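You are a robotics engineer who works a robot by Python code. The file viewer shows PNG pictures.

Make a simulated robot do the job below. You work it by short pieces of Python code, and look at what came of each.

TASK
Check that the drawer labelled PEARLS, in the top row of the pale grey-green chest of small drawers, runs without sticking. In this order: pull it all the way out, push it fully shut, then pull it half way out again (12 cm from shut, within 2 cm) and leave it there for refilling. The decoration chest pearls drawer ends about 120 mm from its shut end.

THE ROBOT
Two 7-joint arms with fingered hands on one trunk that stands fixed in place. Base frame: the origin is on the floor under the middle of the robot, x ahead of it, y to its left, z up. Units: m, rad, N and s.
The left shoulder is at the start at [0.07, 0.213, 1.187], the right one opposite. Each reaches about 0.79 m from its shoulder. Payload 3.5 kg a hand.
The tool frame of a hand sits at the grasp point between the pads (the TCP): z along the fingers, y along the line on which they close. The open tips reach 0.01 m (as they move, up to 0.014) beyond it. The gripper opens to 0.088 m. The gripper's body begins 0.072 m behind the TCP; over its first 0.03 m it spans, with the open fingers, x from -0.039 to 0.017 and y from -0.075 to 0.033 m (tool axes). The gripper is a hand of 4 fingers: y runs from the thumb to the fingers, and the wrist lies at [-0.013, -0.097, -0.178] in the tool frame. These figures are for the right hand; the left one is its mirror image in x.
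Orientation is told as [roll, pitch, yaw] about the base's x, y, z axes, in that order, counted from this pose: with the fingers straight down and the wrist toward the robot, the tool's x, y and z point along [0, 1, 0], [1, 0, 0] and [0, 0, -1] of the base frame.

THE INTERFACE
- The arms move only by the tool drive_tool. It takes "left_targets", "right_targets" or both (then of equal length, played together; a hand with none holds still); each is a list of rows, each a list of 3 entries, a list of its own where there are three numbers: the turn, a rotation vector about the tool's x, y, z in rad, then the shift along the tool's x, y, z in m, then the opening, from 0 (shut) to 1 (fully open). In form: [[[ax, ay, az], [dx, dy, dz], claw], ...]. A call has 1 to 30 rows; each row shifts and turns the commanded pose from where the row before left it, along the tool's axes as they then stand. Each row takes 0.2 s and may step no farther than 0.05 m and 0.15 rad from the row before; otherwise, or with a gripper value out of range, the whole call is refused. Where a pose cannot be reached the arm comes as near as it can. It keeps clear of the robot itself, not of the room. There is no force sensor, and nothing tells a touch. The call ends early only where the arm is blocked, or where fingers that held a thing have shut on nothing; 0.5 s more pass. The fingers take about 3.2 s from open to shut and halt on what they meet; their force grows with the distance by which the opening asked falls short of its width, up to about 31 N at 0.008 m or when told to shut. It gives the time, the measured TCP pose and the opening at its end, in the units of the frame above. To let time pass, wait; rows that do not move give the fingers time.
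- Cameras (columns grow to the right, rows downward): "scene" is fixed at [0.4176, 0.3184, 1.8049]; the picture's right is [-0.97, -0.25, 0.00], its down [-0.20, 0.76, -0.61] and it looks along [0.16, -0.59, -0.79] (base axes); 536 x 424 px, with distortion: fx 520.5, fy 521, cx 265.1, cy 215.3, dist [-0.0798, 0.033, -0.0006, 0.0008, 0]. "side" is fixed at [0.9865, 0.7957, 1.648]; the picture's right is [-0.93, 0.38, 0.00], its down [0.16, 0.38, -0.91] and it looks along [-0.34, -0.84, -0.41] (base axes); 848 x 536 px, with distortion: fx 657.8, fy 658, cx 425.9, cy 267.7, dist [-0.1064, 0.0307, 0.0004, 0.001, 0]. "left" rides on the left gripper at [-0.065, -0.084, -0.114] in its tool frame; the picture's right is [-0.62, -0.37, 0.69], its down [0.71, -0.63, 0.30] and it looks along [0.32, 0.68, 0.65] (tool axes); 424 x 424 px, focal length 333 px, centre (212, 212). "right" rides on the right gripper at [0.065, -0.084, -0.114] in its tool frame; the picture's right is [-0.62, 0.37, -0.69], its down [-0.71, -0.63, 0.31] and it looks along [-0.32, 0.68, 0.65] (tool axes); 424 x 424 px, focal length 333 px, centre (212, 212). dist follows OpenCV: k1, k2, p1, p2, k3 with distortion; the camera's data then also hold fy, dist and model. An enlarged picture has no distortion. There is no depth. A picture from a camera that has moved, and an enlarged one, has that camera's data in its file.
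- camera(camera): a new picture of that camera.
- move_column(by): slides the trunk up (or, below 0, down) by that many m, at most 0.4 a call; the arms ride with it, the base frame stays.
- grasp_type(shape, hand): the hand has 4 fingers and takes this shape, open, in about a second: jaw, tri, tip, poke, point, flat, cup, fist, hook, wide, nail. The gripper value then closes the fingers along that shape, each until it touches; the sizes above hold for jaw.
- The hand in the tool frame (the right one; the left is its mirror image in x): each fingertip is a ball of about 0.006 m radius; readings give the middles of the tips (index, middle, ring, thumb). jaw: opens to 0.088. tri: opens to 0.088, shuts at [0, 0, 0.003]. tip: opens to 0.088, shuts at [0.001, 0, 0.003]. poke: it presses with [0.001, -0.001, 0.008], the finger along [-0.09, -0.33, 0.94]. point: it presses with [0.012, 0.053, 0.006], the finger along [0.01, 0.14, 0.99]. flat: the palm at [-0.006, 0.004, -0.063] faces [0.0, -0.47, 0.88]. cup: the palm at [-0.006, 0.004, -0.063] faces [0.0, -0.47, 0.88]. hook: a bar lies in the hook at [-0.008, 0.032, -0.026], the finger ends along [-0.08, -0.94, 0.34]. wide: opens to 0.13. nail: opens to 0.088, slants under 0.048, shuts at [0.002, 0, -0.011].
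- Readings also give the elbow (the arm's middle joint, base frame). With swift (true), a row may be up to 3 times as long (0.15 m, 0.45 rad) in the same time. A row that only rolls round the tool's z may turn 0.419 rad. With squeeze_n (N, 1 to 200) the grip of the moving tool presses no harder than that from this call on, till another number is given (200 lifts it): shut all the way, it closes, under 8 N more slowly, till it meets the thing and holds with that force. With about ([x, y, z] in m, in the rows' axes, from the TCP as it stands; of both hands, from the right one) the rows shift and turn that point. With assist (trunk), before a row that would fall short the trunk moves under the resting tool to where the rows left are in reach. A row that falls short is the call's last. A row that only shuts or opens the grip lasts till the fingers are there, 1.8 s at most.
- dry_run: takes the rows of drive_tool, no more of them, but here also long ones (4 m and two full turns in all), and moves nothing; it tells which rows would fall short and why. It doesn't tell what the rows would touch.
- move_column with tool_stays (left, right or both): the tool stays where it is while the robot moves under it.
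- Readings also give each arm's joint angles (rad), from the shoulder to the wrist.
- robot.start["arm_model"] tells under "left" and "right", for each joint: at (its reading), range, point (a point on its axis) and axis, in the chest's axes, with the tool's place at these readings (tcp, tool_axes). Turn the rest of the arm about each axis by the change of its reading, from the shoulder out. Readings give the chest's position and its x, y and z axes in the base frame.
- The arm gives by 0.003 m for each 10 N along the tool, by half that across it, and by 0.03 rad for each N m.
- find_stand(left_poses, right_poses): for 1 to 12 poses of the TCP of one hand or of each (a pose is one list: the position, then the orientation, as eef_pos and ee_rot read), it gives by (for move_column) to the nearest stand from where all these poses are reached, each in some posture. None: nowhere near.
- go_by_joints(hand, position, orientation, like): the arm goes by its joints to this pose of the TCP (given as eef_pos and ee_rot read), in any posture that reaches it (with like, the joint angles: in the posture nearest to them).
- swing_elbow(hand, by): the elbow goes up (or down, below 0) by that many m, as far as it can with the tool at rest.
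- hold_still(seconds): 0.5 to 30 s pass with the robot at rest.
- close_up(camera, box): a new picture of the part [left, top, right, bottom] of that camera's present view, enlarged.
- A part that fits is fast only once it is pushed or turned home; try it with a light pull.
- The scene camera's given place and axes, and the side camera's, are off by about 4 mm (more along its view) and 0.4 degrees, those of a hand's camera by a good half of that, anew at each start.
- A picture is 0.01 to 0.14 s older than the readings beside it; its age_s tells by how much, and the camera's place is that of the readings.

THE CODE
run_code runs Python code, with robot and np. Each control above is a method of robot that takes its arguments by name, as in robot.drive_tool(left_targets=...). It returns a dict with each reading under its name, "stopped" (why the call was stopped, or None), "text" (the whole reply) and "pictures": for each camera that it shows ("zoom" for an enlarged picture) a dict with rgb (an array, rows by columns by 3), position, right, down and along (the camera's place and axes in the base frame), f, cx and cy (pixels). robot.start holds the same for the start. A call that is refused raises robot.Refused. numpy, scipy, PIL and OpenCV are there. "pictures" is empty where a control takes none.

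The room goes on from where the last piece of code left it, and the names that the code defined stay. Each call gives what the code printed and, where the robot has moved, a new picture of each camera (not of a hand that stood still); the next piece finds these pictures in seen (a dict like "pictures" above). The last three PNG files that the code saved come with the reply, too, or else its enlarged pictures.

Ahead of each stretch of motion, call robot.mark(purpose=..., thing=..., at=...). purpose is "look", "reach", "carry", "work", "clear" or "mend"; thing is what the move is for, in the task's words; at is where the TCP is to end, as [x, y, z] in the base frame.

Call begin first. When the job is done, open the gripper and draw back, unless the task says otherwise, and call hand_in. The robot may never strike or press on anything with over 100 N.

Request:
begin()

```text
The code runs in /workdir/runs/start0.
time: 0.0
left_eef_pos: [0.5394, 0.1521, 1.2314]
left_ee_rot: [0.003, 0.001, 0.0]
left_opening: 0.0878
left_shape: jaw
left_fingertips: [[-0.0049, 0.049, 0.0015], [0.009, 0.0502, 0.0033], [0.0225, 0.05, 0.0001], [0.0004, -0.0488, 0.0009]]
left_joint angles: [2.71, 0.367, 0.829, 1.597, 1.009, -0.442, -0.387]
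left_elbow: [0.2051, 0.2994, 1.4351]
right_eef_pos: [0.4785, -0.2963, 1.2132]
right_ee_rot: [0.0, 0.002, 0.0]
right_opening: 0.0876
right_shape: jaw
right_fingertips: [[0.0049, 0.0494, 0.0023], [-0.0091, 0.0501, 0.0032], [-0.0229, 0.0502, -0.0007], [-0.0002, -0.0498, 0.0009]]
right_joint angles: [2.951, 0.789, 0.644, 1.854, 1.093, -0.375, -0.651]
right_elbow: [0.1357, -0.4095, 1.3988]
trunk travel left (down, up): [-0.75, 0.09]
chest position: [0.0029, -0.0001, 1.1864]
chest axes: [[1.0, -0.0002, -0.0026], [0.0002, 1.0, 0.0007], [0.0026, -0.0007, 1.0]]
at 0 s; pictures: scene, right, left, side
```

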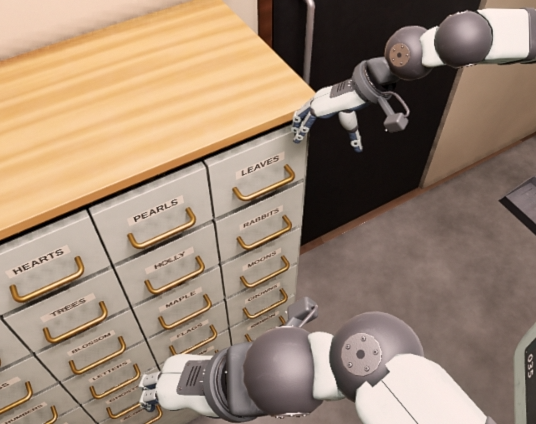

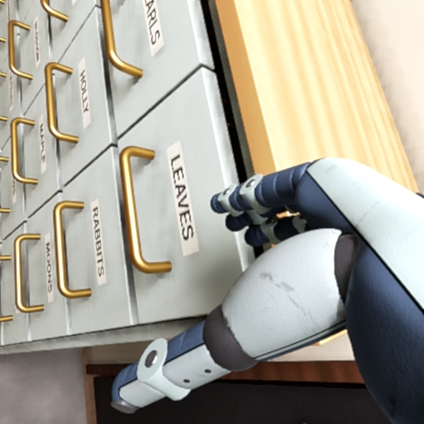

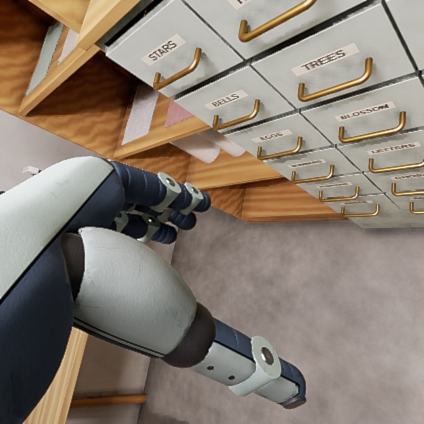

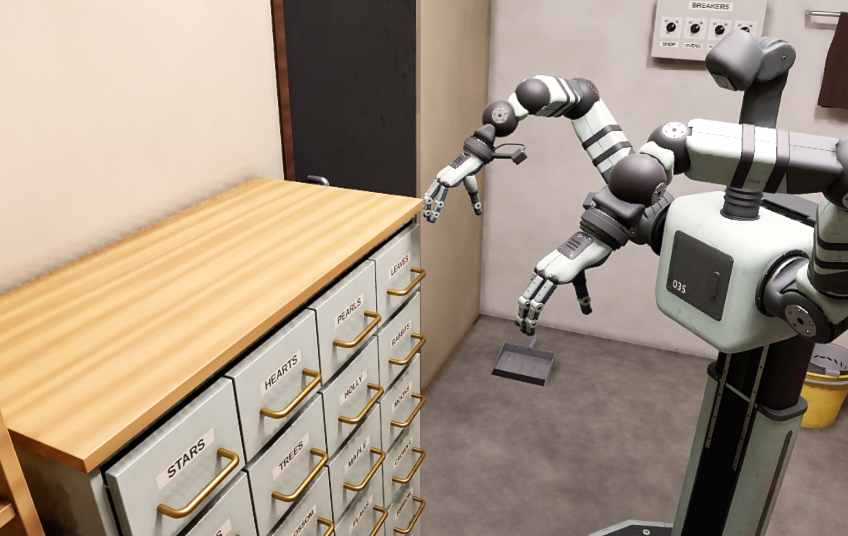

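```python
print(robot.start.keys())
P=robot.start['pictures']
for k,v in P.items():
    print(k,{a:(b if a!='rgb' else b.shape) for a,b in v.items()})
print(robot.start['arm_model'])
from PIL import Image
z1=robot.close_up(camera='scene',box=[95,170,235,280])['pictures']['zoom']
z2=robot.close_up(camera='side',box=[305,265,415,375])['pictures']['zoom']
for z in (z1,z2): print({a:(b if a!='rgb' else b.shape) for a,b in z.items()})
Image.fromarray(z1['rgb']).save('z1.png');Image.fromarray(z2['rgb']).save('z2.png')
```

```text
dict_keys(['stopped', 'text', 'time', 'left_eef_pos', 'left_ee_rot', 'left_opening', 'left_shape', 'left_fingertips', 'left_joint angles', 'left_elbow', 'right_eef_pos', 'right_ee_rot', 'right_opening', 'right_shape', 'right_fingertips', 'right_joint angles', 'right_elbow', 'trunk travel left (down, up)', 'chest position', 'chest axes', 'pictures', 'arm_model'])
scene {'position': array([0.4176, 0.3184, 1.8049]), 'right': array([-0.967 , -0.2547,  0.    ]), 'down': array([-0.2011,  0.7636, -0.6135]), 'along': array([ 0.1562, -0.5933, -0.7897]), 'f': 520.5, 'cx': 265.1, 'cy': 215.3, 'fy': 521.0, 'dist': array([-0.0798,  0.033 , -0.0006,  0.0008,  0.    ]), 'model': 'radial', 'age_s': 0.029, 'rgb': (424, 536, 3)}
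right {'position': array([ 0.3959, -0.2336,  1.329 ]), 'right': array([ 0.3691, -0.6206,  0.6918]), 'down': array([-0.6307, -0.714 , -0.304 ]), 'along': array([ 0.6826, -0.3242, -0.655 ]), 'f': 332.9, 'cx': 212.0, 'cy': 212.0, 'age_s': 0.048, 'rgb': (424, 424, 3)}
left {'position': array([0.4552, 0.0891, 1.345 ]), 'right': array([-0.3699, -0.6186, -0.6932]), 'down': array([-0.6296,  0.7156, -0.3026]), 'along': array([ 0.6832,  0.3245, -0.6541]), 'f': 332.9, 'cx': 212.0, 'cy': 212.0, 'age_s': 0.041, 'rgb': (424, 424, 3)}
side {'position': array([0.9865, 0.7957, 1.648 ]), 'right': array([-0.9261,  0.3773,  0.    ]), 'down': array([ 0.1557,  0.3821, -0.9109]), 'along': array([-0.3437, -0.8436, -0.4126]), 'f': 657.8, 'cx': 425.9, 'cy': 267.7, 'fy': 658.0, 'dist': array([-0.1064,  0.0307,  0.0004,  0.001 ,  0.    ]), 'model': 'radial', 'age_s': 0.033, 'rgb': (536, 848, 3)}
{'left': {'at': [2.70962, 0.36722, 0.82955, 1.59645, 1.00863, -0.44227, -0.38764], 'range': [[-1.15192, 2.96706], [-0.40143, 2.56563], [-2.56563, 2.56563], [0.03491, 2.51327], [-1.46608, 1.46608], [-2.00713, 2.00713], [-3.00197, 3.00197]], 'point': [[0.0669, 0.1462, 0.0002], [0.0669, 0.2137, 0.0002], [0.1013, 0.2455, 0.0753], [0.2025, 0.2999, 0.2494], [0.3725, 0.1552, 0.2602], [0.4349, 0.1669, 0.2255], [0.4682, 0.1668, 0.1818]], 'axis': [[0.0, -1.0, 0.0007], [-0.9092, 0.0003, 0.4163], [-0.3885, -0.3596, -0.8484], [0.5697, 0.6299, -0.5279], [0.407, 0.3418, 0.8471], [0.3005, -0.9258, 0.2292], [-0.6054, 0.0005, 0.7959]], 'slides': [False, False, False, False, False, False, False], 'tcp': [0.5326, 0.1542, 0.0482], 'tool_axes': [[0.0004, 1.0, -0.0004], [1.0, -0.0004, 0.0045], [0.0045, -0.0004, -1.0]]}, 'right': {'at': [2.95135, 0.78959, 0.64333, 1.85302, 1.0924, -0.37525, -0.65153], 'range': [[-1.15192, 2.96706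], [-0.40143, 2.56563], [-2.56563, 2.56563], [0.03491, 2.51327], [-1.46608, 1.46608], [-2.00713, 2.00713], [-3.00197, 3.00197]], 'point': [[0.0669, -0.1446, 0.0004], [0.0669, -0.2121, 0.0005], [0.0786, -0.2749, 0.0618], [0.1307, -0.4093, 0.2125], [0.3174, -0.2919, 0.2485], [0.3749, -0.308, 0.2077], [0.4082, -0.308, 0.1639]], 'axis': [[0.0, -1.0, 0.0007], [0.9825, -0.0001, -0.1865], [0.1313, -0.7096, 0.6923], [-0.4834, 0.5638, 0.6697], [-0.3671, 0.5639, -0.7398], [-0.483, -0.7952, -0.3665], [0.6051, -0.0007, -0.7961]], 'slides': [False, False, False, False, False, False, False], 'tcp': [0.4725, -0.2955, 0.0302], 'tool_axes': [[0.0003, 1.0, -0.0006], [1.0, -0.0003, 0.0042], [0.0042, -0.0006, -1.0]]}}
{'position': array([0.4176, 0.3184, 1.8049]), 'right': array([-0.967 , -0.2547,  0.    ]), 'down': array([-0.2011,  0.7636, -0.6135]), 'along': array([ 0.1562, -0.5933, -0.7897]), 'f': 1968.5, 'cx': 649.9, 'cy': 173.3, 'age_s': 0.029, 'rgb': (421, 536, 3)}
{'position': array([0.9865, 0.7957, 1.648 ]), 'right': array([-0.9261,  0.3773,  0.    ]), 'down': array([ 0.1557,  0.3821, -0.9109]), 'along': array([-0.3437, -0.8436, -0.4126]), 'f': 3206.4, 'cx': 747.1, 'cy': 13.3, 'age_s': 0.033, 'rgb': (540, 848, 3)}
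at 0 s; pictures: z1.png, z2.png
```

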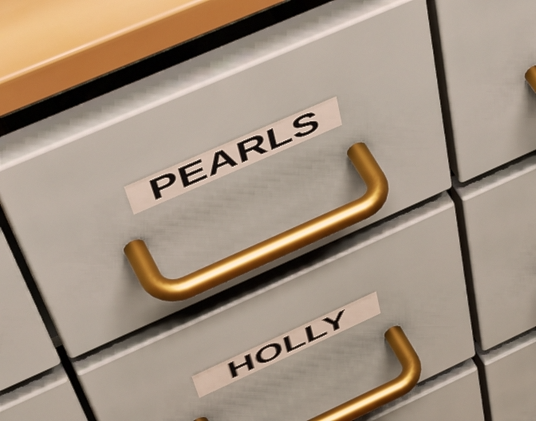

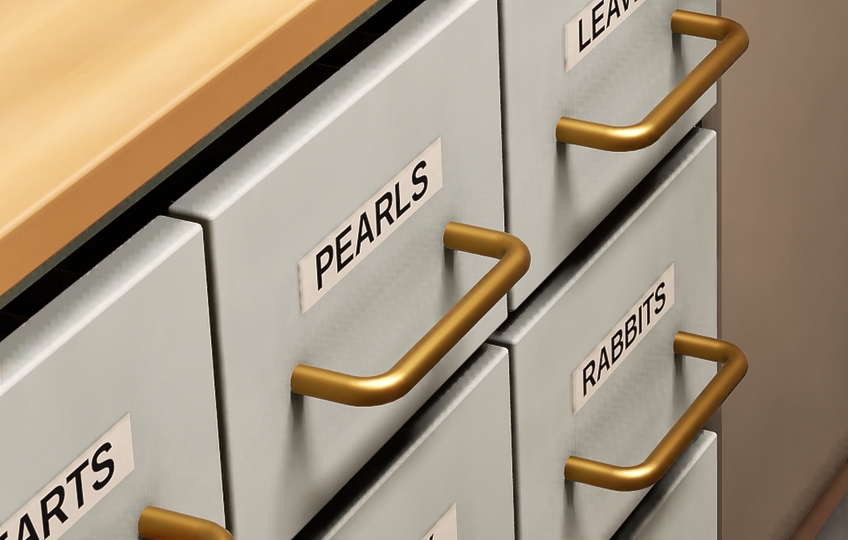

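```python
import cv2
def ray(c,uv):
    u,v=uv
    if 'dist' in c:
        K=np.array([[c['f'],0,c['cx']],[0,c.get('fy',c['f']),c['cy']],[0,0,1]])
        x,y=cv2.undistortPoints(np.array([[[u,v]]],float),K,np.array(c['dist']))[0,0]
    else:
        x,y=(u-c['cx'])/c['f'],(v-c['cy'])/c['f']
    d=c['along']+x*c['right']+y*c['down']
    return np.array(c['position']),d/np.linalg.norm(d)
def tri(*obs):
    A=np.zeros((3,3));b=np.zeros(3);R=[ray(c,uv) for c,uv in obs]
    for p,d in R:
        M=np.eye(3)-np.outer(d,d);A+=M;b+=M@p
    X=np.linalg.solve(A,b)
    return X,[round(float(np.linalg.norm(np.cross(X-p,d))),4) for p,d in R]
def proj(c,X):
    d=np.array(X)-c['position'];x,y=d@c['right']/(d@c['along']),d@c['down']/(d@c['along'])
    if 'dist' in c:
        k1,k2,p1,p2,k3=c['dist'];r2=x*x+y*y;s=1+k1*r2+k2*r2*r2
        x,y=x*s+2*p1*x*y+p2*(r2+2*x*x),y*s+p1*(r2+2*y*y)+2*p2*x*y
    return np.array([c['cx']+c['f']*x,c['cy']+c.get('fy',c['f'])*y])
np.set_printoptions(precision=4,suppress=True)
for n,a,b in [('baseL',(134,246),(296,379)),('baseR',(357,149),(448,235)),('TL',(124,187),(298,262)),('BL',(133,214),(302,314)),('TR',(337,96),(441,137)),('BR',(342,124),(442,188)),('cornerBR',(451,187),(508,317))]:
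    print(n,*tri((z1,a),(z2,b)))
z3=robot.close_up(camera='right',box=[70,0,230,160])['pictures']['zoom']
z4=robot.close_up(camera='scene',box=[0,110,320,363])['pictures']['zoom']
z5=robot.close_up(camera='side',box=[60,190,480,536])['pictures']['zoom']
for i,z in ((3,z3),(4,z4),(5,z5)): Image.fromarray(z['rgb']).save(f'z{i}.png')
```

```text
baseL [ 0.774  -0.1226  1.0897] [0.0026, 0.0026]
baseR [ 0.6964 -0.2004  1.0899] [0.0026, 0.0026]
TL [ 0.7701 -0.1245  1.1324] [0.0028, 0.0028]
BL [ 0.7701 -0.1243  1.1129] [0.0026, 0.0026]
TR [ 0.6989 -0.1959  1.1325] [0.0025, 0.0025]
BR [ 0.6993 -0.1963  1.1119] [0.0024, 0.0024]
cornerBR [ 0.6652 -0.2308  1.0328] [0.0026, 0.0026]
at 0 s; pictures: z3.png, z4.png, z5.png
```

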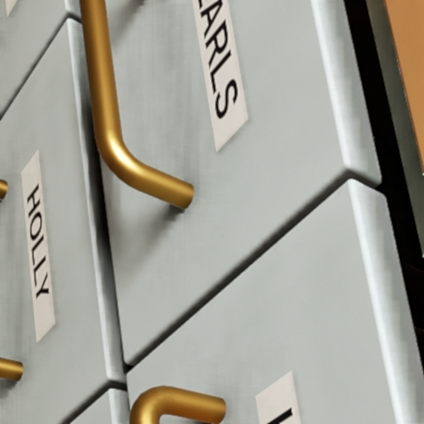

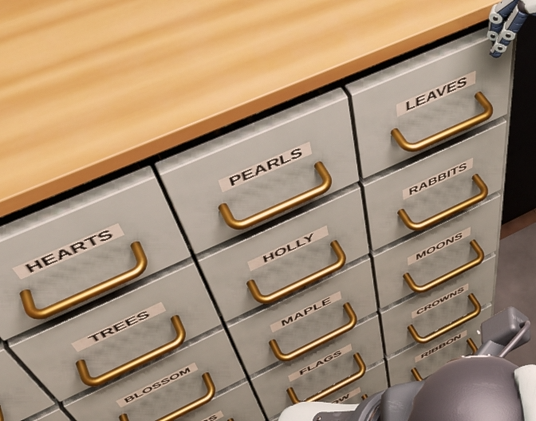

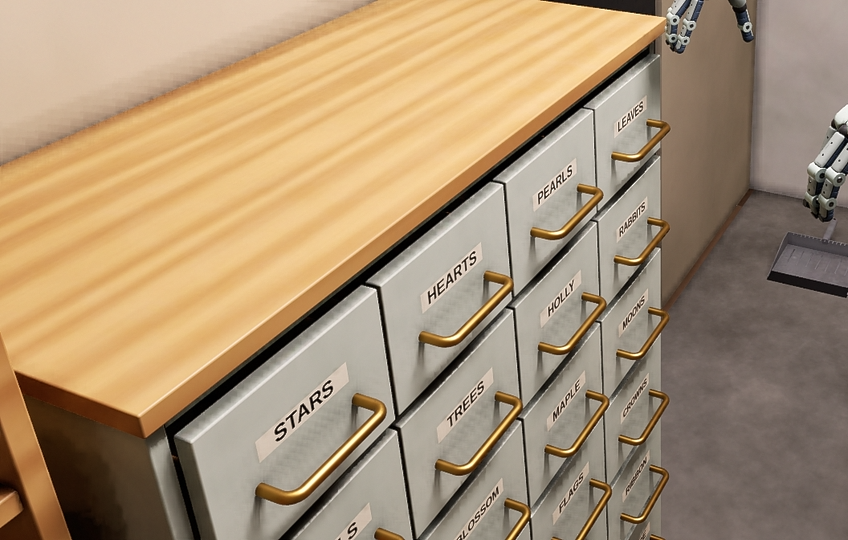

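```python
def zoom(cam,box,name=None):
    z=robot.close_up(camera=cam,box=box)['pictures']['zoom']
    if name: Image.fromarray(z['rgb']).save(name)
    return z
z6=zoom('right',[40,130,220,310],'z6.png')
z7=zoom('left',[130,0,270,140],'z7.png')
z8=zoom('left',[230,0,390,160],'z8.png')
```

```text
at 0 s; pictures: z6.png, z7.png, z8.png
```

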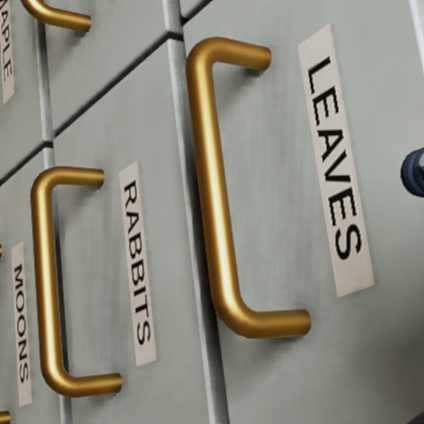

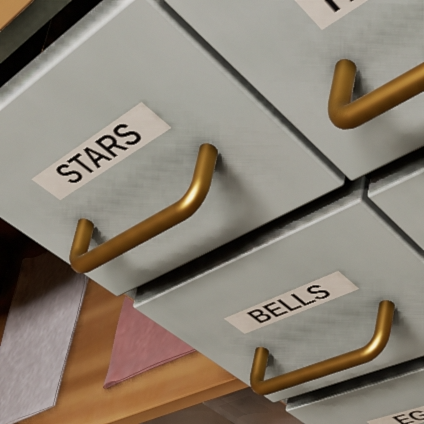

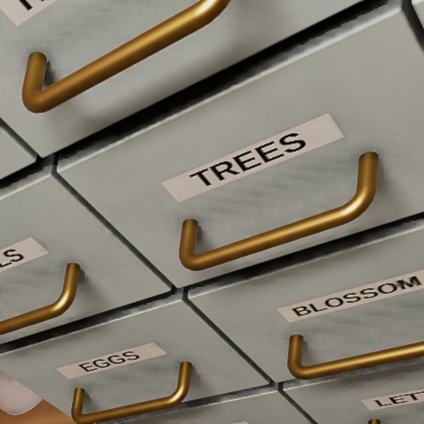

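```python
z9=zoom('scene',[200,140,340,250],'z9.png')
z10=zoom('scene',[0,235,140,345],'z10.png')
z11=zoom('side',[140,340,340,530],'z11.png')
```

```text
at 0 s; pictures: z9.png, z10.png, z11.png
```

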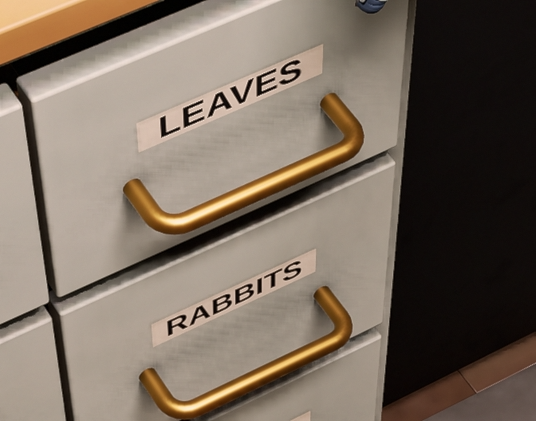

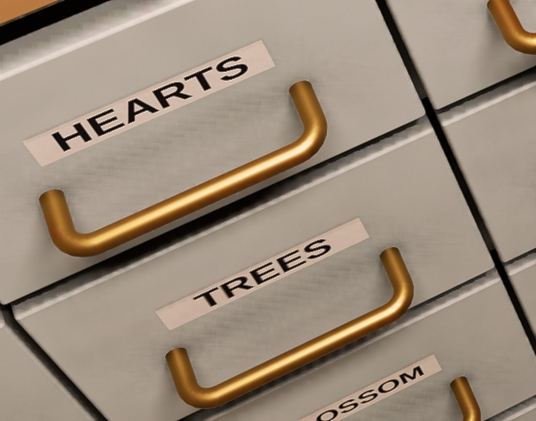

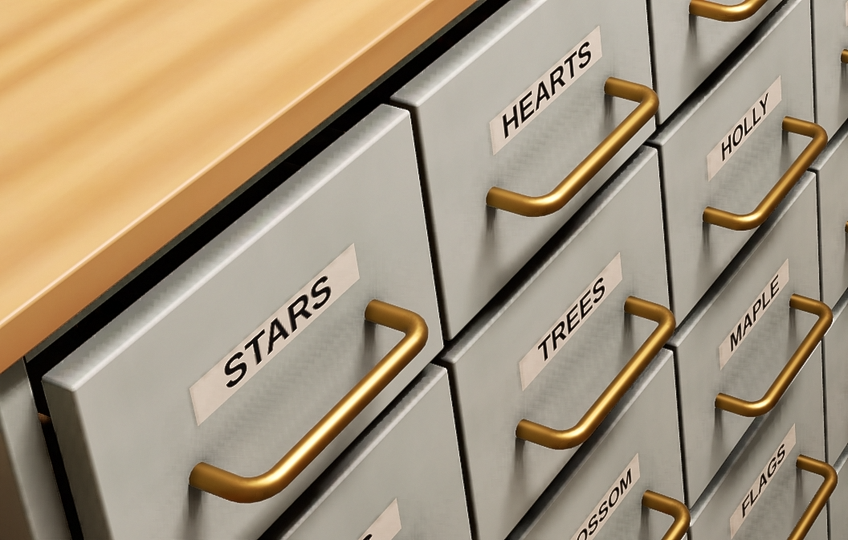

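```python
from scipy.optimize import least_squares
from scipy.spatial.transform import Rotation as Rot
O=[]
def add(z,cam,col,row,**k):
    for n,uv in k.items(): O.append((z,cam,col,row,n,np.array(uv,float)))
add(z1,'scene',0,0,L=(134,246),R=(357,149),TL=(124,187),BL=(133,214),TR=(337,96),BR=(342,124))
add(z1,'scene',0,1,TL=(192,375),BL=(198,398),TR=(377,291),BR=(381,315),R=(394,331))
add(z2,'side',0,0,L=(296,379),R=(448,235),TL=(298,262),BL=(302,314),TR=(441,137),BR=(442,188))
add(z2,'side',-1,0,L=(560,130),R=(675,21))
add(z2,'side',-1,1,L=(569,469),R=(678,343),TL=(571,370),BL=(573,416),TR=(674,262),BR=(674,305))
add(z3,'right',0,0,R=(187,196),TR=(248,118),BR=(217,152))
add(z6,'right',-1,0,L=(266,58),R=(305,322),TL=(330,23),BL=(298,45),TR=(375,285),BR=(338,297))
add(z6,'right',-1,1,L=(100,178),R=(118,382),TL=(136,161),BL=(119,173),TR=(156,359),BR=(137,366))
add(z7,'left',2,0,L=(86,224),R=(208,149),TL=(32,180),BL=(59,200),TR=(142,101),BR=(172,127))
add(z7,'left',1,0,L=(345,66))
add(z7,'left',2,1,L=(262,351),R=(387,304),TL=(224,318),BL=(245,334),TR=(338,270),BR=(360,289))
add(z8,'left',1,1,L=(190,224),R=(369,158),TL=(161,182),BL=(180,202),TR=(329,113),BR=(345,138))
add(z9,'scene',-1,0,L=(133,186),R=(329,99),TL=(136,123),BL=(140,153),TR=(323,44),BR=(322,74))
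add(z9,'scene',-1,1,L=(148,374),R=(322,292),TL=(150,323),BL=(154,348),TR=(316,249),BR=(315,273))
add(z10,'scene',1,0,L=(51,197),R=(301,88),TL=(23,140),BL=(41,167),TR=(262,39),BR=(275,66))
add(z10,'scene',1,1,L=(176,354),R=(389,253),TL=(155,309),BL=(169,331),TR=(359,217),BR=(369,238))
add(z11,'side',2,0,L=(197,476),R=(371,311),TL=(189,385),BL=(196,427),TR=(355,242),BR=(360,279))
add(z11,'side',1,0,L=(491,197),R=(609,87),TL=(489,120),BL=(493,155),TR=(600,25),BR=(602,58))
add(z11,'side',1,1,L=(521,430),R=(629,305),TL=(519,362),BL=(522,391),TR=(620,252),BR=(622,280))
cams=['scene','side','left','right']
def corr(z,e):
    R=Rot.from_rotvec(e[3:]).as_matrix();c=dict(z)
    c['position']=z['position']+e[:3]
    for k in('right','down','along'): c[k]=R@z[k]
    return c
def mp(p,col,row,n):
    x,y,z,yaw,cp,rp,hw,lw,l0,l1=p[:10]
    u=np.array([np.cos(yaw),np.sin(yaw),0])
    a,b={'L':(hw,0),'R':(-hw,0),'TL':(lw,l1),'BL':(lw,l0),'TR':(-lw,l1),'BR':(-lw,l0)}[n]
    return np.array([x,y,z])+u*(col*cp+a)+np.array([0,0,b-row*rp])
def res(p):
    r=[]
    for z,cam,col,row,n,uv in O:
        i=cams.index(cam);c=corr(z,p[10+6*i:16+6*i])
        r+=list((proj(c,mp(p,col,row,n))-uv)/1.5)
    for i in range(4):
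        s=1 if i<2 else .6
        r+=list(p[10+6*i:13+6*i]/(.003*s))+list(p[13+6*i:16+6*i]/(.005*s))
    return np.array(r)
p0=np.r_[.735,-.161,1.09,np.pi/4,.2,.14,.055,.05,.022,.043,np.zeros(24)]
s=least_squares(res,p0,x_scale=1e-3);pm=s.x
print(pm[:10],np.degrees(pm[3]));print(pm[10:].reshape(4,6));print(np.sqrt(np.mean(s.fun**2)))
print(np.sqrt(np.diag(np.linalg.inv(s.jac.T@s.jac)))[:10])
E={c:pm[10+6*i:16+6*i] for i,c in enumerate(cams)}
B=pm[:3];U=np.array([np.cos(pm[3]),np.sin(pm[3]),0]);N=np.array([-U[1],U[0],0]);Z=np.array([0,0,1.])
def onplane(c,uv,p0,n):
    p,d=ray(c,uv);return p+d*((p0-p)@n)/(d@n)
def loc(X): return np.array([(X-B)@U,(X-B)@N,(X-B)@Z])
for z,cam,uv in[(z1,'scene',(275,249)),(z2,'side',(460,319)),(z3,'right',(99,60)),(z6,'right',(212,180))]:
    print(cam,loc(onplane(corr(z,E[cam]),uv,B,Z)))
print('front top',loc(onplane(corr(z2,E['side']),(213,220),B,N)),'bottom',loc(onplane(corr(z2,E['side']),(508,317),B,N)))
print('top corner',loc(tri((corr(P['scene'],E['scene']),(315,95)),(corr(P['side'],E['side']),(423,199)))[0]))
```

```text
[ 0.7345 -0.1575  1.0936  0.7844  0.2023  0.1541  0.0548  0.05    0.0215
  0.042 ] 44.94552678346532
[[-0.0002 -0.0011  0.0024  0.0025 -0.0042 -0.0009]
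 [ 0.0003 -0.0009  0.001   0.0018  0.001  -0.0027]
 [ 0.     -0.0002  0.     -0.0022  0.0004  0.0026]
 [-0.0001  0.0009 -0.0012  0.0003 -0.0015 -0.0004]]
0.5673334923413285
[0.0014 0.0015 0.0017 0.0019 0.0006 0.0005 0.0002 0.0002 0.0002 0.0003]
scene [0.001  0.0328 0.    ]
side [-0.0016  0.0317  0.    ]
right [-0.0073  0.0322  0.    ]
right [-0.2029  0.032   0.    ]
front top [ 0.0983 -0.      0.0813] bottom [-0.0982 -0.     -0.0574]
top corner [-0.3155 -0.0029  0.1356]
at 0 s; pictures: none, as the robot has not moved
```

```python
H=B+0.032*N
R0=np.array([[0,1,0],[1,0,0],[0,0,-1.]]).T
def Rof(rpy): return Rot.from_euler('xyz',rpy).as_matrix()@R0
def rpyof(R): return Rot.from_matrix(R@R0.T).as_euler('xyz')
def Rg(th):
    th=np.radians(th);z=-N*np.cos(th)-Z*np.sin(th);y=Z*np.cos(th)-N*np.sin(th)
    return np.c_[np.cross(y,z),y,z]
def rows(p,R,way):
    out=[]
    for q,Q,g in way:
        out.append([Rot.from_matrix(R.T@Q).as_rotvec().tolist(),(R.T@(q-p)).tolist(),float(g)])
        p,R=q,Q
    return out
pL=np.array(robot.start['left_eef_pos']);RL=Rof(robot.start['left_ee_rot'])
for th in(0,10,15,20,28):
    R=Rg(th);G=H-0.005*N
    r=robot.dry_run(left_targets=rows(pL,RL,[(G+.08*N,R,.5),(G-.005*N,R,.5),(G+.26*N,R,.5),(G,R,.5),(G+.2*N,R,.5)]))
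    print(th,rpyof(R),r['text'])
print(r.keys())
```

```text
solution.py:74: UserWarning: Gimbal lock detected. Setting third angle to zero since it is not possible to uniquely determine all angles.
0 [-0.7863 -1.5708  0.    ] left hand would fall short: row 2, 3, 4 (row 2: joint 2 at its end (1 is at the shoulder); short by 0.016 m and 0.0 rad; another posture of the arm reaches the last pose; with assist the robot looks for a place from which the rows are in reach)
left fingertips at the last pose, as now bent (base frame): [[0.57, -0.001, 1.144], [0.581, 0.008, 1.145], [0.589, 0.02, 1.145], [0.573, 0.003, 1.045]]
10 [-0.     -1.3963 -0.7863] every row is in reach
left fingertips at the last pose, as now bent (base frame): [[0.576, -0.007, 1.143], [0.587, 0.002, 1.144], [0.595, 0.014, 1.144], [0.567, 0.009, 1.046]]
15 [-0.     -1.309  -0.7863] every row is in reach
left fingertips at the last pose, as now bent (base frame): [[0.579, -0.01, 1.142], [0.59, -0.001, 1.143], [0.598, 0.011, 1.143], [0.564, 0.012, 1.047]]
20 [ 0.     -1.2217 -0.7863] every row is in reach
left fingertips at the last pose, as now bent (base frame): [[0.582, -0.013, 1.141], [0.593, -0.004, 1.141], [0.601, 0.008, 1.142], [0.561, 0.015, 1.048]]
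28 [ 0.     -1.0821 -0.7863] every row is in reach
left fingertips at the last pose, as now bent (base frame): [[0.586, -0.017, 1.138], [0.597, -0.008, 1.138], [0.605, 0.004, 1.139], [0.557, 0.02, 1.05]]
dict_keys(['stopped', 'text', 'every row is in reach', 'left fingertips at the last pose, as now bent (base frame)', 'pictures'])
at 0 s; pictures: scene, side
```

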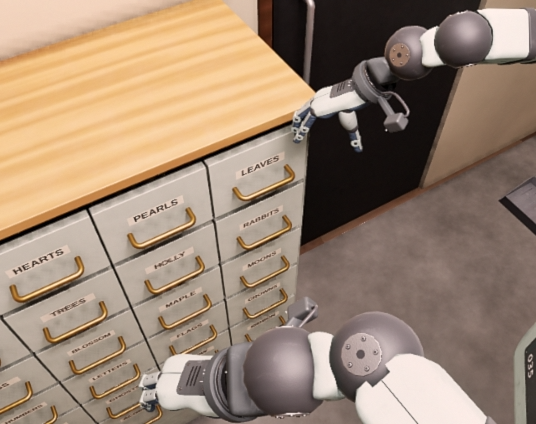

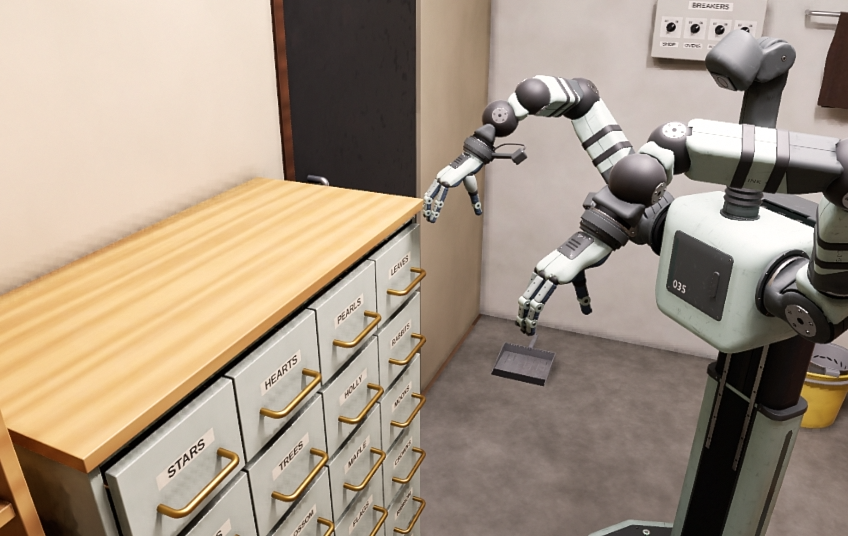

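```python
RG=Rg(15);G=H-0.004*N
cmd={'p':pL.copy(),'R':RL.copy(),'g':1.0}
def ease(n,a=.25):
    t=(np.arange(n)+.5)/n;v=np.minimum(1,np.minimum(t,1-t)/a);return np.cumsum(v)/v.sum()
def line(q,Q,g,n,ctrl=None,a=.25):
    p,R,g0=cmd['p'],cmd['R'],cmd['g'];rv=Rot.from_matrix(R.T@Q).as_rotvec();w=[]
    for s in ease(n,a):
        x=p+(q-p)*s if ctrl is None else (1-s)**2*p+2*s*(1-s)*ctrl+s*s*q
        w.append((x,R@Rot.from_rotvec(rv*s).as_matrix(),min(1,max(0,g0+(g-g0)*s))))
    return w
def go(w,**k):
    r=robot.drive_tool(left_targets=rows(cmd['p'],cmd['R'],w),**k)
    cmd.update(p=w[-1][0].copy(),R=w[-1][1].copy(),g=w[-1][2])
    print(r['text']);print('cmd',loc(cmd['p']),'meas',loc(np.array(r['left_eef_pos'])))
    return r
pre=G+.06*N
w=line(pre,RG,.5,14,ctrl=G+.17*N)
d=robot.dry_run(left_targets=rows(cmd['p'],cmd['R'],w+[(G,RG,.5),(G+.26*N,RG,.5),(G-.005*N,RG,.5)]));print(d['text'])
if 'every row is in reach' in d['text']:
    robot.mark(purpose='reach',thing='handle of the PEARLS drawer',at=G.tolist())
    r=go(w)
```

```text
every row is in reach
left fingertips at the last pose, as now bent (base frame): [[0.723, -0.154, 1.143], [0.734, -0.145, 1.144], [0.742, -0.134, 1.144], [0.708, -0.132, 1.047]]
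time: 4.0
left_eef_pos: [0.6706, -0.0956, 1.0951]
left_ee_rot: [-0.004, -1.315, -0.78]
left_opening: 0.0439
left_shape: jaw
left_fingertips: [[-0.0048, 0.0278, 0.0029], [0.0081, 0.028, 0.0027], [0.0232, 0.0291, 0.0004], [0.0001, -0.0292, 0.0025]]
left_joint angles: [1.628, 0.04, 0.557, 1.031, -1.094, 0.548, -1.199]
left_elbow: [0.3675, 0.2081, 1.1785]
right_eef_pos: [0.4785, -0.2965, 1.2131]
right_ee_rot: [0.002, 0.002, 0.0]
right_opening: 0.0879
right_shape: jaw
right_fingertips: [[0.0049, 0.0494, 0.0023], [-0.0091, 0.0501, 0.0032], [-0.0229, 0.0502, -0.0007], [-0.0002, -0.0498, 0.0009]]
right_joint angles: [2.955, 0.789, 0.644, 1.852, 1.094, -0.379, -0.651]
right_elbow: [0.1357, -0.4095, 1.3988]
left joints allow a turn about the tool's z of: [0.873, -2.269]
trunk travel left (down, up): [-0.75, 0.09]
chest position: [0.0037, -0.0016, 1.187]
chest axes: [[1.0, 0.0, -0.0033], [0.0, 1.0, 0.0011], [0.0033, -0.0011, 1.0]]
cmd [-0.     0.088  0.   ] meas [-0.0015  0.089   0.0015]
at 4 s; pictures: scene, left, side
```

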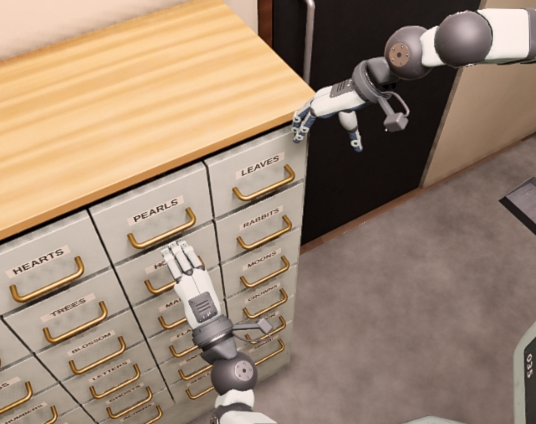

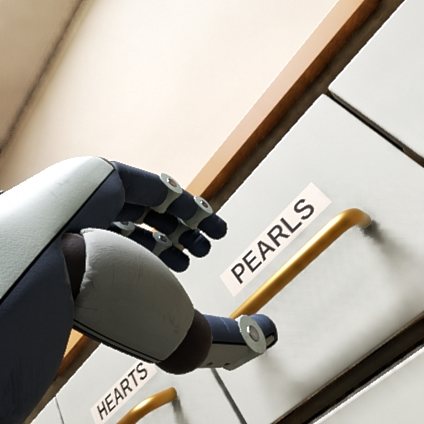

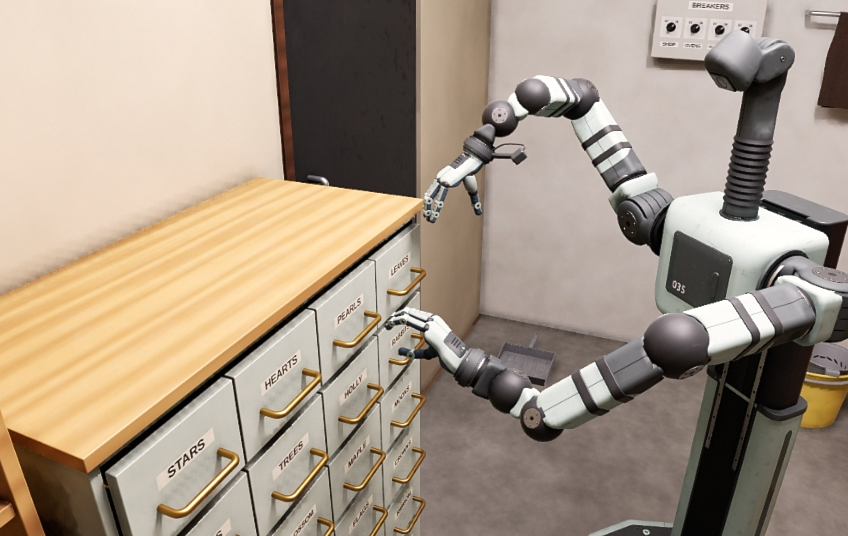

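```python
def overlay(z,name,off=0.,extra=()):
    im=np.ascontiguousarray(z['rgb']).copy()
    pts=[mp(pm,0,0,n)+off*N for n in('L','R','TL','BL','TR','BR')]+[H+off*N+U*t for t in(-.04,-.02,0,.02,.04)]
    for X in pts:
        u,v=proj(z,X);cv2.circle(im,(int(round(u)),int(round(v))),2,(255,0,0),-1)
    for X in extra:
        u,v=proj(z,X);cv2.circle(im,(int(round(u)),int(round(v))),2,(0,255,0),-1)
    Image.fromarray(im).save(name)
def tips(r): return [np.array(r['left_eef_pos'])+Rof(r['left_ee_rot'])@np.array(t) for t in r['left_fingertips']]
za=zoom('left',[180,150,400,370]);overlay(za,'a.png',extra=tips(r))
zb=zoom('side',[320,280,480,385]);overlay(corr(zb,E['side']),'b.png',extra=tips(r))
zc=zoom('scene',[100,185,240,295]);overlay(corr(zc,E['scene']),'c.png',extra=tips(r))
```

```text
at 4 s; pictures: a.png, b.png, c.png
```

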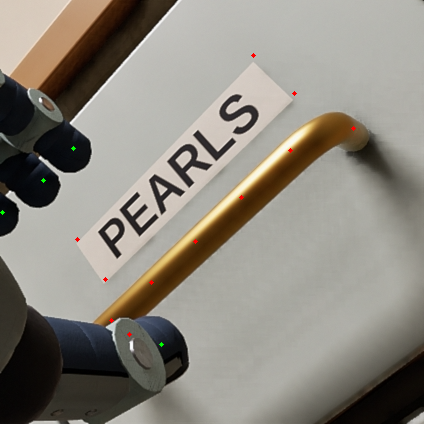

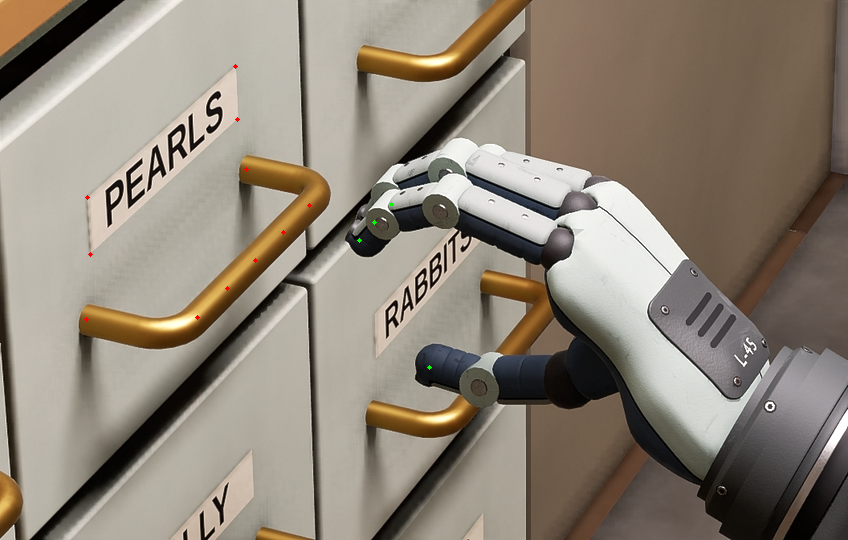

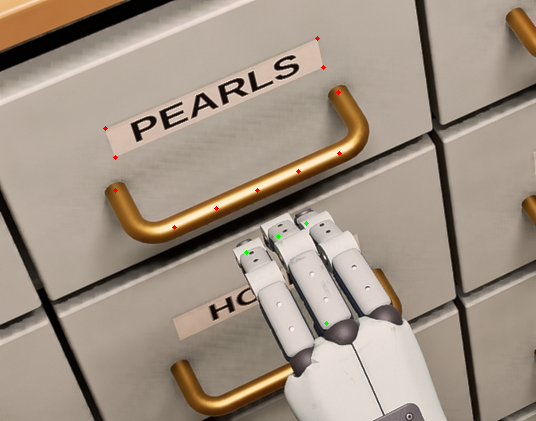

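```python
G=H-0.005*N-0.002*Z
robot.mark(purpose='reach',thing='handle of the PEARLS drawer',at=G.tolist())
w=line(G,RG,.33,5)+[(G,RG,0.)]
r=go(w)
za=zoom('left',[110,130,330,350]);overlay(za,'a.png',extra=tips(r))
zb=zoom('side',[305,280,445,370]);overlay(corr(zb,E['side']),'b.png',extra=tips(r))
zc=zoom('scene',[100,175,240,285]);overlay(corr(zc,E['scene']),'c.png',extra=tips(r))
```

```text
time: 7.1
left_eef_pos: [0.7147, -0.14, 1.0887]
left_ee_rot: [-0.013, -1.311, -0.773]
left_opening: 0.0
left_shape: jaw
left_fingertips: [[-0.0055, 0.0018, 0.0032], [0.0086, 0.001, 0.0], [0.0225, 0.0029, -0.001], [0.0, -0.0035, 0.0008]]
left_joint angles: [1.393, -0.187, 0.609, 0.363, -0.869, 0.34, -0.888]
left_elbow: [0.3482, 0.1437, 1.112]
right_eef_pos: [0.4792, -0.2972, 1.2139]
right_ee_rot: [0.002, 0.004, 0.0]
right_opening: 0.0879
right_shape: jaw
right_fingertips: [[0.0049, 0.0494, 0.0023], [-0.0091, 0.0501, 0.0032], [-0.0229, 0.0502, -0.0007], [-0.0002, -0.0498, 0.0009]]
right_joint angles: [2.957, 0.787, 0.646, 1.855, 1.096, -0.38, -0.649]
right_elbow: [0.1321, -0.4081, 1.3964]
left joints allow a turn about the tool's z of: [0.0, -2.443]
trunk travel left (down, up): [-0.75, 0.09]
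chest position: [0.006, -0.0019, 1.1849]
chest axes: [[1.0, -0.0001, -0.0046], [0.0001, 1.0, 0.002], [0.0046, -0.002, 1.0]]
cmd [-0.     0.027 -0.002] meas [-0.0016  0.0264 -0.0049]
at 7 s; pictures: scene, left, side, a.png, b.png, c.png
```

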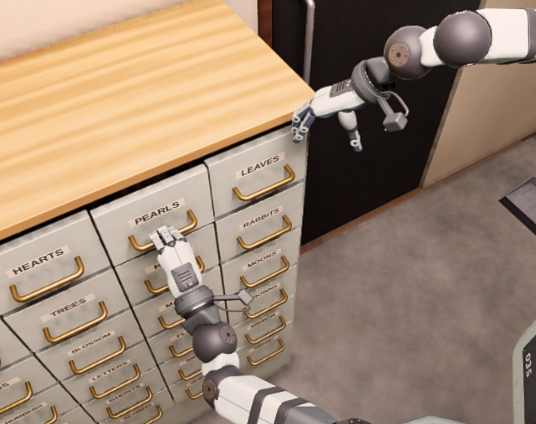

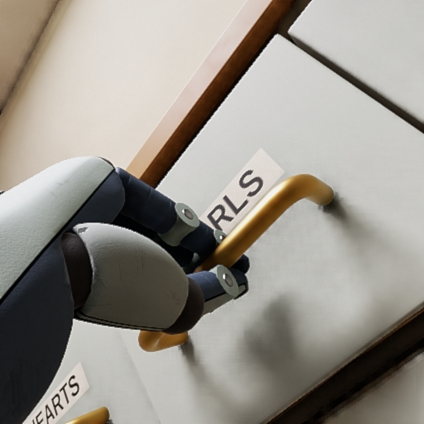

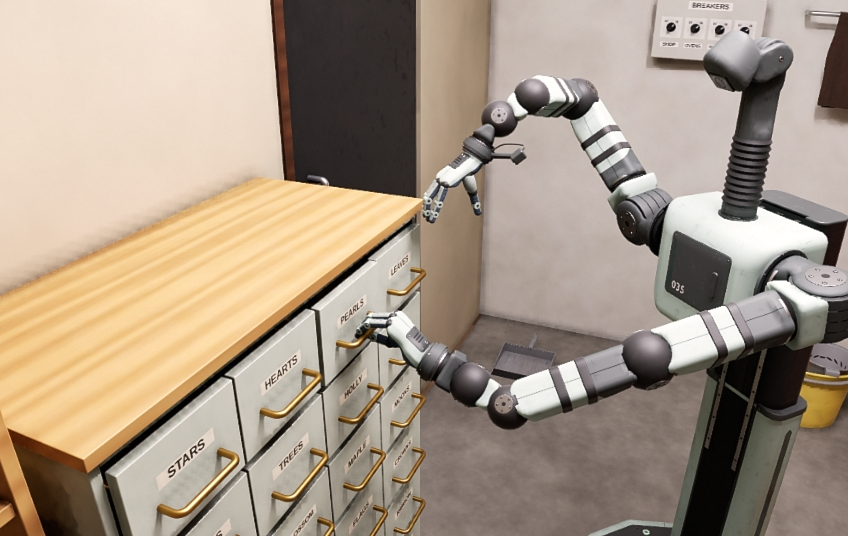

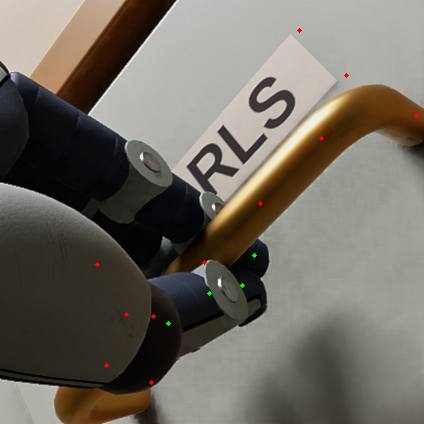

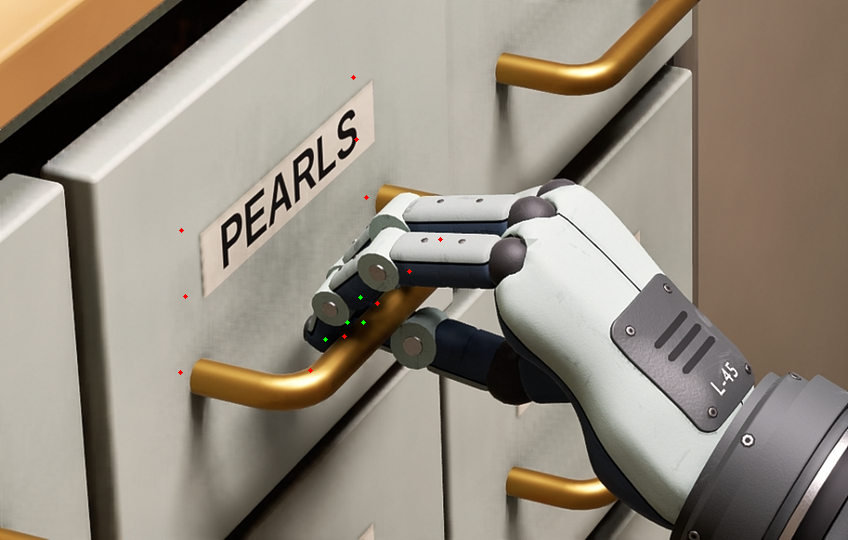

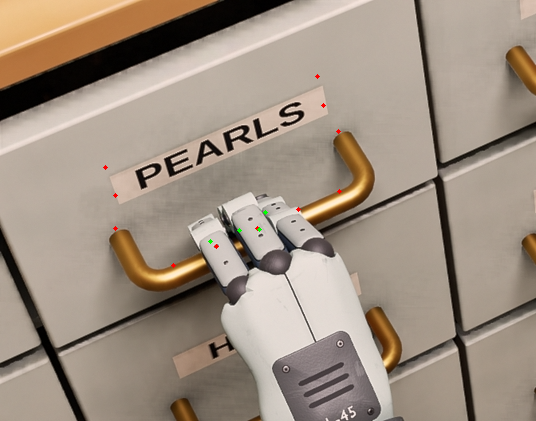

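```python
def offs(z,cam,**k):
    c=corr(z,E[cam]);out=[]
    for n,uv in k.items():
        s=least_squares(lambda t:proj(c,mp(pm,0,0,n)+t[0]*N)-np.array(uv),[.1]);out.append((n,round(s.x[0],4),round(float(np.linalg.norm(s.fun)),1)))
    return out
print(offs(zb,'side',TL=(199,233),BL=(203,298),TR=(373,79)),offs(zc,'scene',TL=(109,176),BL=(119,205),TR=(322,85),BR=(328,114)))
T=G+.229*N
w=line(T,RG,0.,16,a=.35)
d=robot.dry_run(left_targets=rows(cmd['p'],cmd['R'],w+[(T+.03*N,RG,0.)]));print(d['text'])
if 'every row is in reach' in d['text']:
    robot.mark(purpose='work',thing='PEARLS drawer: pull it all the way out',at=(G+.24*N).tolist())
    r=go(w)
    def box(cam,X,w_,h_):
        u,v=proj(P[cam],X);return [int(u-w_/2),int(v-h_/2),int(u+w_/2),int(v+h_/2)]
    def look(off):
        global zb,zc
        zb=zoom('side',box('side',H+off*N+.01*Z,170,108));overlay(corr(zb,E['side']),'b.png',off,extra=tips(r))
        zc=zoom('scene',box('scene',H+off*N+.02*Z,160,126));overlay(corr(zc,E['scene']),'c.png',off,extra=tips(r))
    look(.235)
```

```text
[('TL', np.float64(0.0057), 0.8), ('BL', np.float64(0.0056), 1.7), ('TR', np.float64(0.0063), 1.7)] [('TL', np.float64(0.0057), 0.7), ('BL', np.float64(0.006), 1.1), ('TR', np.float64(0.0057), 0.6), ('BR', np.float64(0.0058), 0.5)]
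every row is in reach
left fingertips at the last pose, as now bent (base frame): [[0.53, 0.04, 1.094], [0.537, 0.052, 1.094], [0.546, 0.061, 1.096], [0.531, 0.046, 1.089]]
time: 10.8
left_eef_pos: [0.5523, 0.0251, 1.0917]
left_ee_rot: [-0.003, -1.316, -0.779]
left_opening: 0.0
left_shape: jaw
left_fingertips: [[-0.0055, 0.0018, 0.0032], [0.009, 0.0001, 0.0004], [0.0227, 0.0007, -0.0016], [0.0, -0.0035, 0.0008]]
left_joint angles: [1.595, 0.621, 0.738, 1.848, -1.269, 0.253, -1.887]
left_elbow: [0.3193, 0.3702, 1.1722]
right_eef_pos: [0.4789, -0.2968, 1.2137]
right_ee_rot: [0.0, 0.002, 0.0]
right_opening: 0.0879
right_shape: jaw
right_fingertips: [[0.0049, 0.0494, 0.0023], [-0.0091, 0.0501, 0.0032], [-0.0229, 0.0502, -0.0007], [-0.0002, -0.0498, 0.0009]]
right_joint angles: [2.951, 0.796, 0.642, 1.864, 1.091, -0.368, -0.646]
right_elbow: [0.1328, -0.4122, 1.4]
left joints allow a turn about the tool's z of: [2.443, -2.618]
trunk travel left (down, up): [-0.75, 0.09]
chest position: [0.0046, -0.0015, 1.189]
chest axes: [[1.0, 0.0, -0.0038], [0.0, 1.0, 0.0009], [0.0038, -0.0009, 1.0]]
cmd [-0.     0.256 -0.002] meas [ 0.      0.258  -0.0019]
at 11 s; pictures: scene, left, side, b.png, c.png
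```

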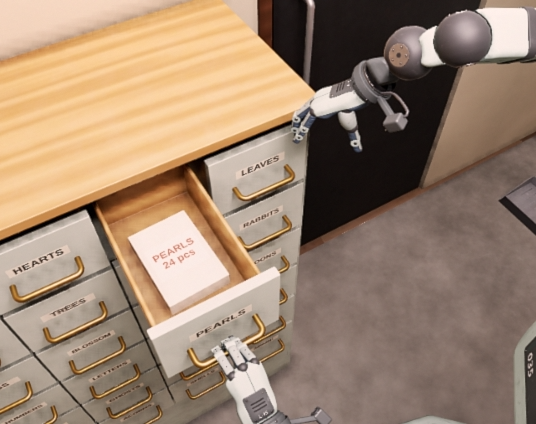

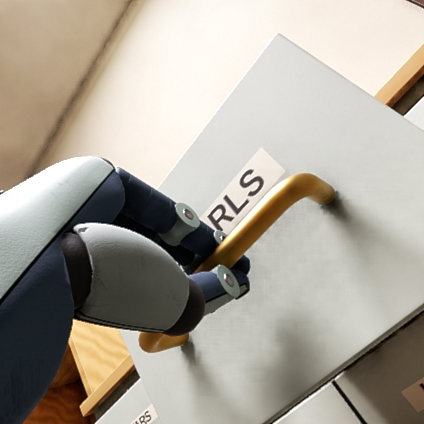

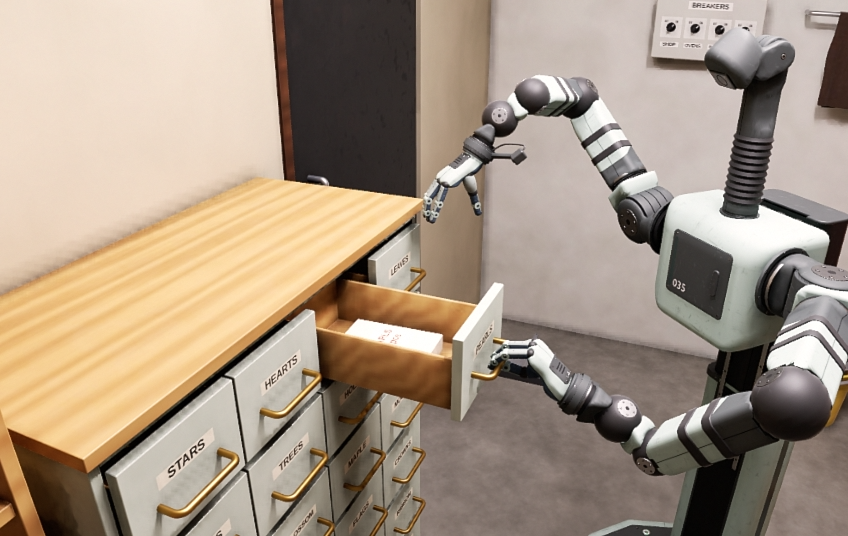

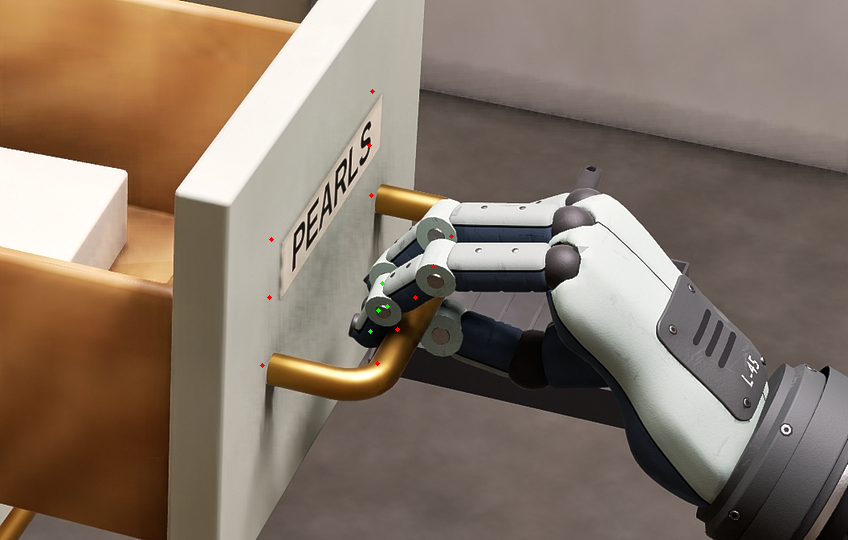

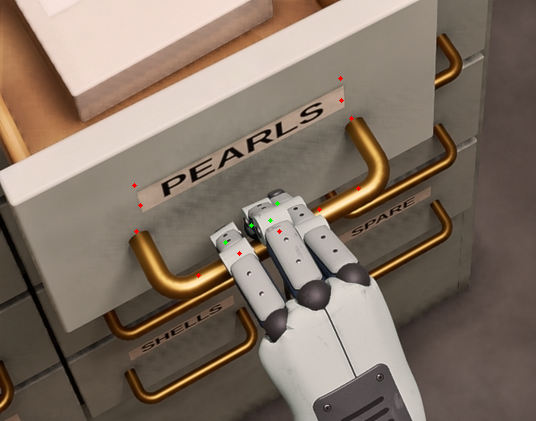

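```python
print(offs(zb,'side',TL=(281,242),BL=(280,300),TR=(382,94)),offs(zc,'scene',TL=(137,192),BL=(143,212),TR=(344,85),BR=(345,107)))
zb0,zc0=zb,zc
r=go(line(G+.238*N,RG,0.,3))
look(.235)
def shift(za_,zb_,bx):
    a=cv2.cvtColor(za_['rgb'],cv2.COLOR_RGB2GRAY);b=cv2.cvtColor(zb_['rgb'],cv2.COLOR_RGB2GRAY)
    m=cv2.matchTemplate(b,a[bx[1]:bx[3],bx[0]:bx[2]],cv2.TM_CCOEFF_NORMED);_,v,_,l=cv2.minMaxLoc(m);return l[0]-bx[0],l[1]-bx[1],v
print(shift(zb0,zb,(270,100,380,240)),shift(zc0,zc,(140,90,340,190)))
```

```text
[('TL', np.float64(0.2381), 1.1), ('BL', np.float64(0.2385), 0.8), ('TR', np.float64(0.2386), 1.4)] [('TL', np.float64(0.2386), 0.4), ('BL', np.float64(0.2385), 0.1), ('TR', np.float64(0.2388), 0.0), ('BR', np.float64(0.2388), 0.2)]
time: 11.8
left_eef_pos: [0.5505, 0.025, 1.0914]
left_ee_rot: [-0.004, -1.312, -0.78]
left_opening: 0.0
left_shape: jaw
left_fingertips: [[-0.0055, 0.0018, 0.0032], [0.009, 0.0001, 0.0004], [0.0231, 0.0017, -0.0006], [0.0, -0.0035, 0.0008]]
left_joint angles: [1.574, 0.672, 0.792, 1.887, -1.22, 0.223, -1.911]
left_elbow: [0.3152, 0.3824, 1.1686]
right_eef_pos: [0.4812, -0.2992, 1.213]
right_ee_rot: [0.004, 0.0, 0.002]
right_opening: 0.0879
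right_shape: jaw
right_fingertips: [[0.0049, 0.0494, 0.0023], [-0.0091, 0.0501, 0.0032], [-0.0229, 0.0502, -0.0007], [-0.0002, -0.0498, 0.0009]]
right_joint angles: [2.957, 0.792, 0.644, 1.859, 1.096, -0.375, -0.648]
right_elbow: [0.1304, -0.4102, 1.3984]
left joints allow a turn about the tool's z of: [2.443, -2.618]
trunk travel left (down, up): [-0.75, 0.09]
chest position: [0.0078, -0.0036, 1.1869]
chest axes: [[1.0, -0.0007, -0.0064], [0.0007, 1.0, 0.0027], [0.0064, -0.0027, 1.0]]
cmd [ 0.     0.265 -0.002] meas [-0.0013  0.2592 -0.0022]
(6, 1, 0.9833642840385437) (2, 3, 0.9790558218955994)
at 12 s; pictures: scene, side, b.png, c.png
```

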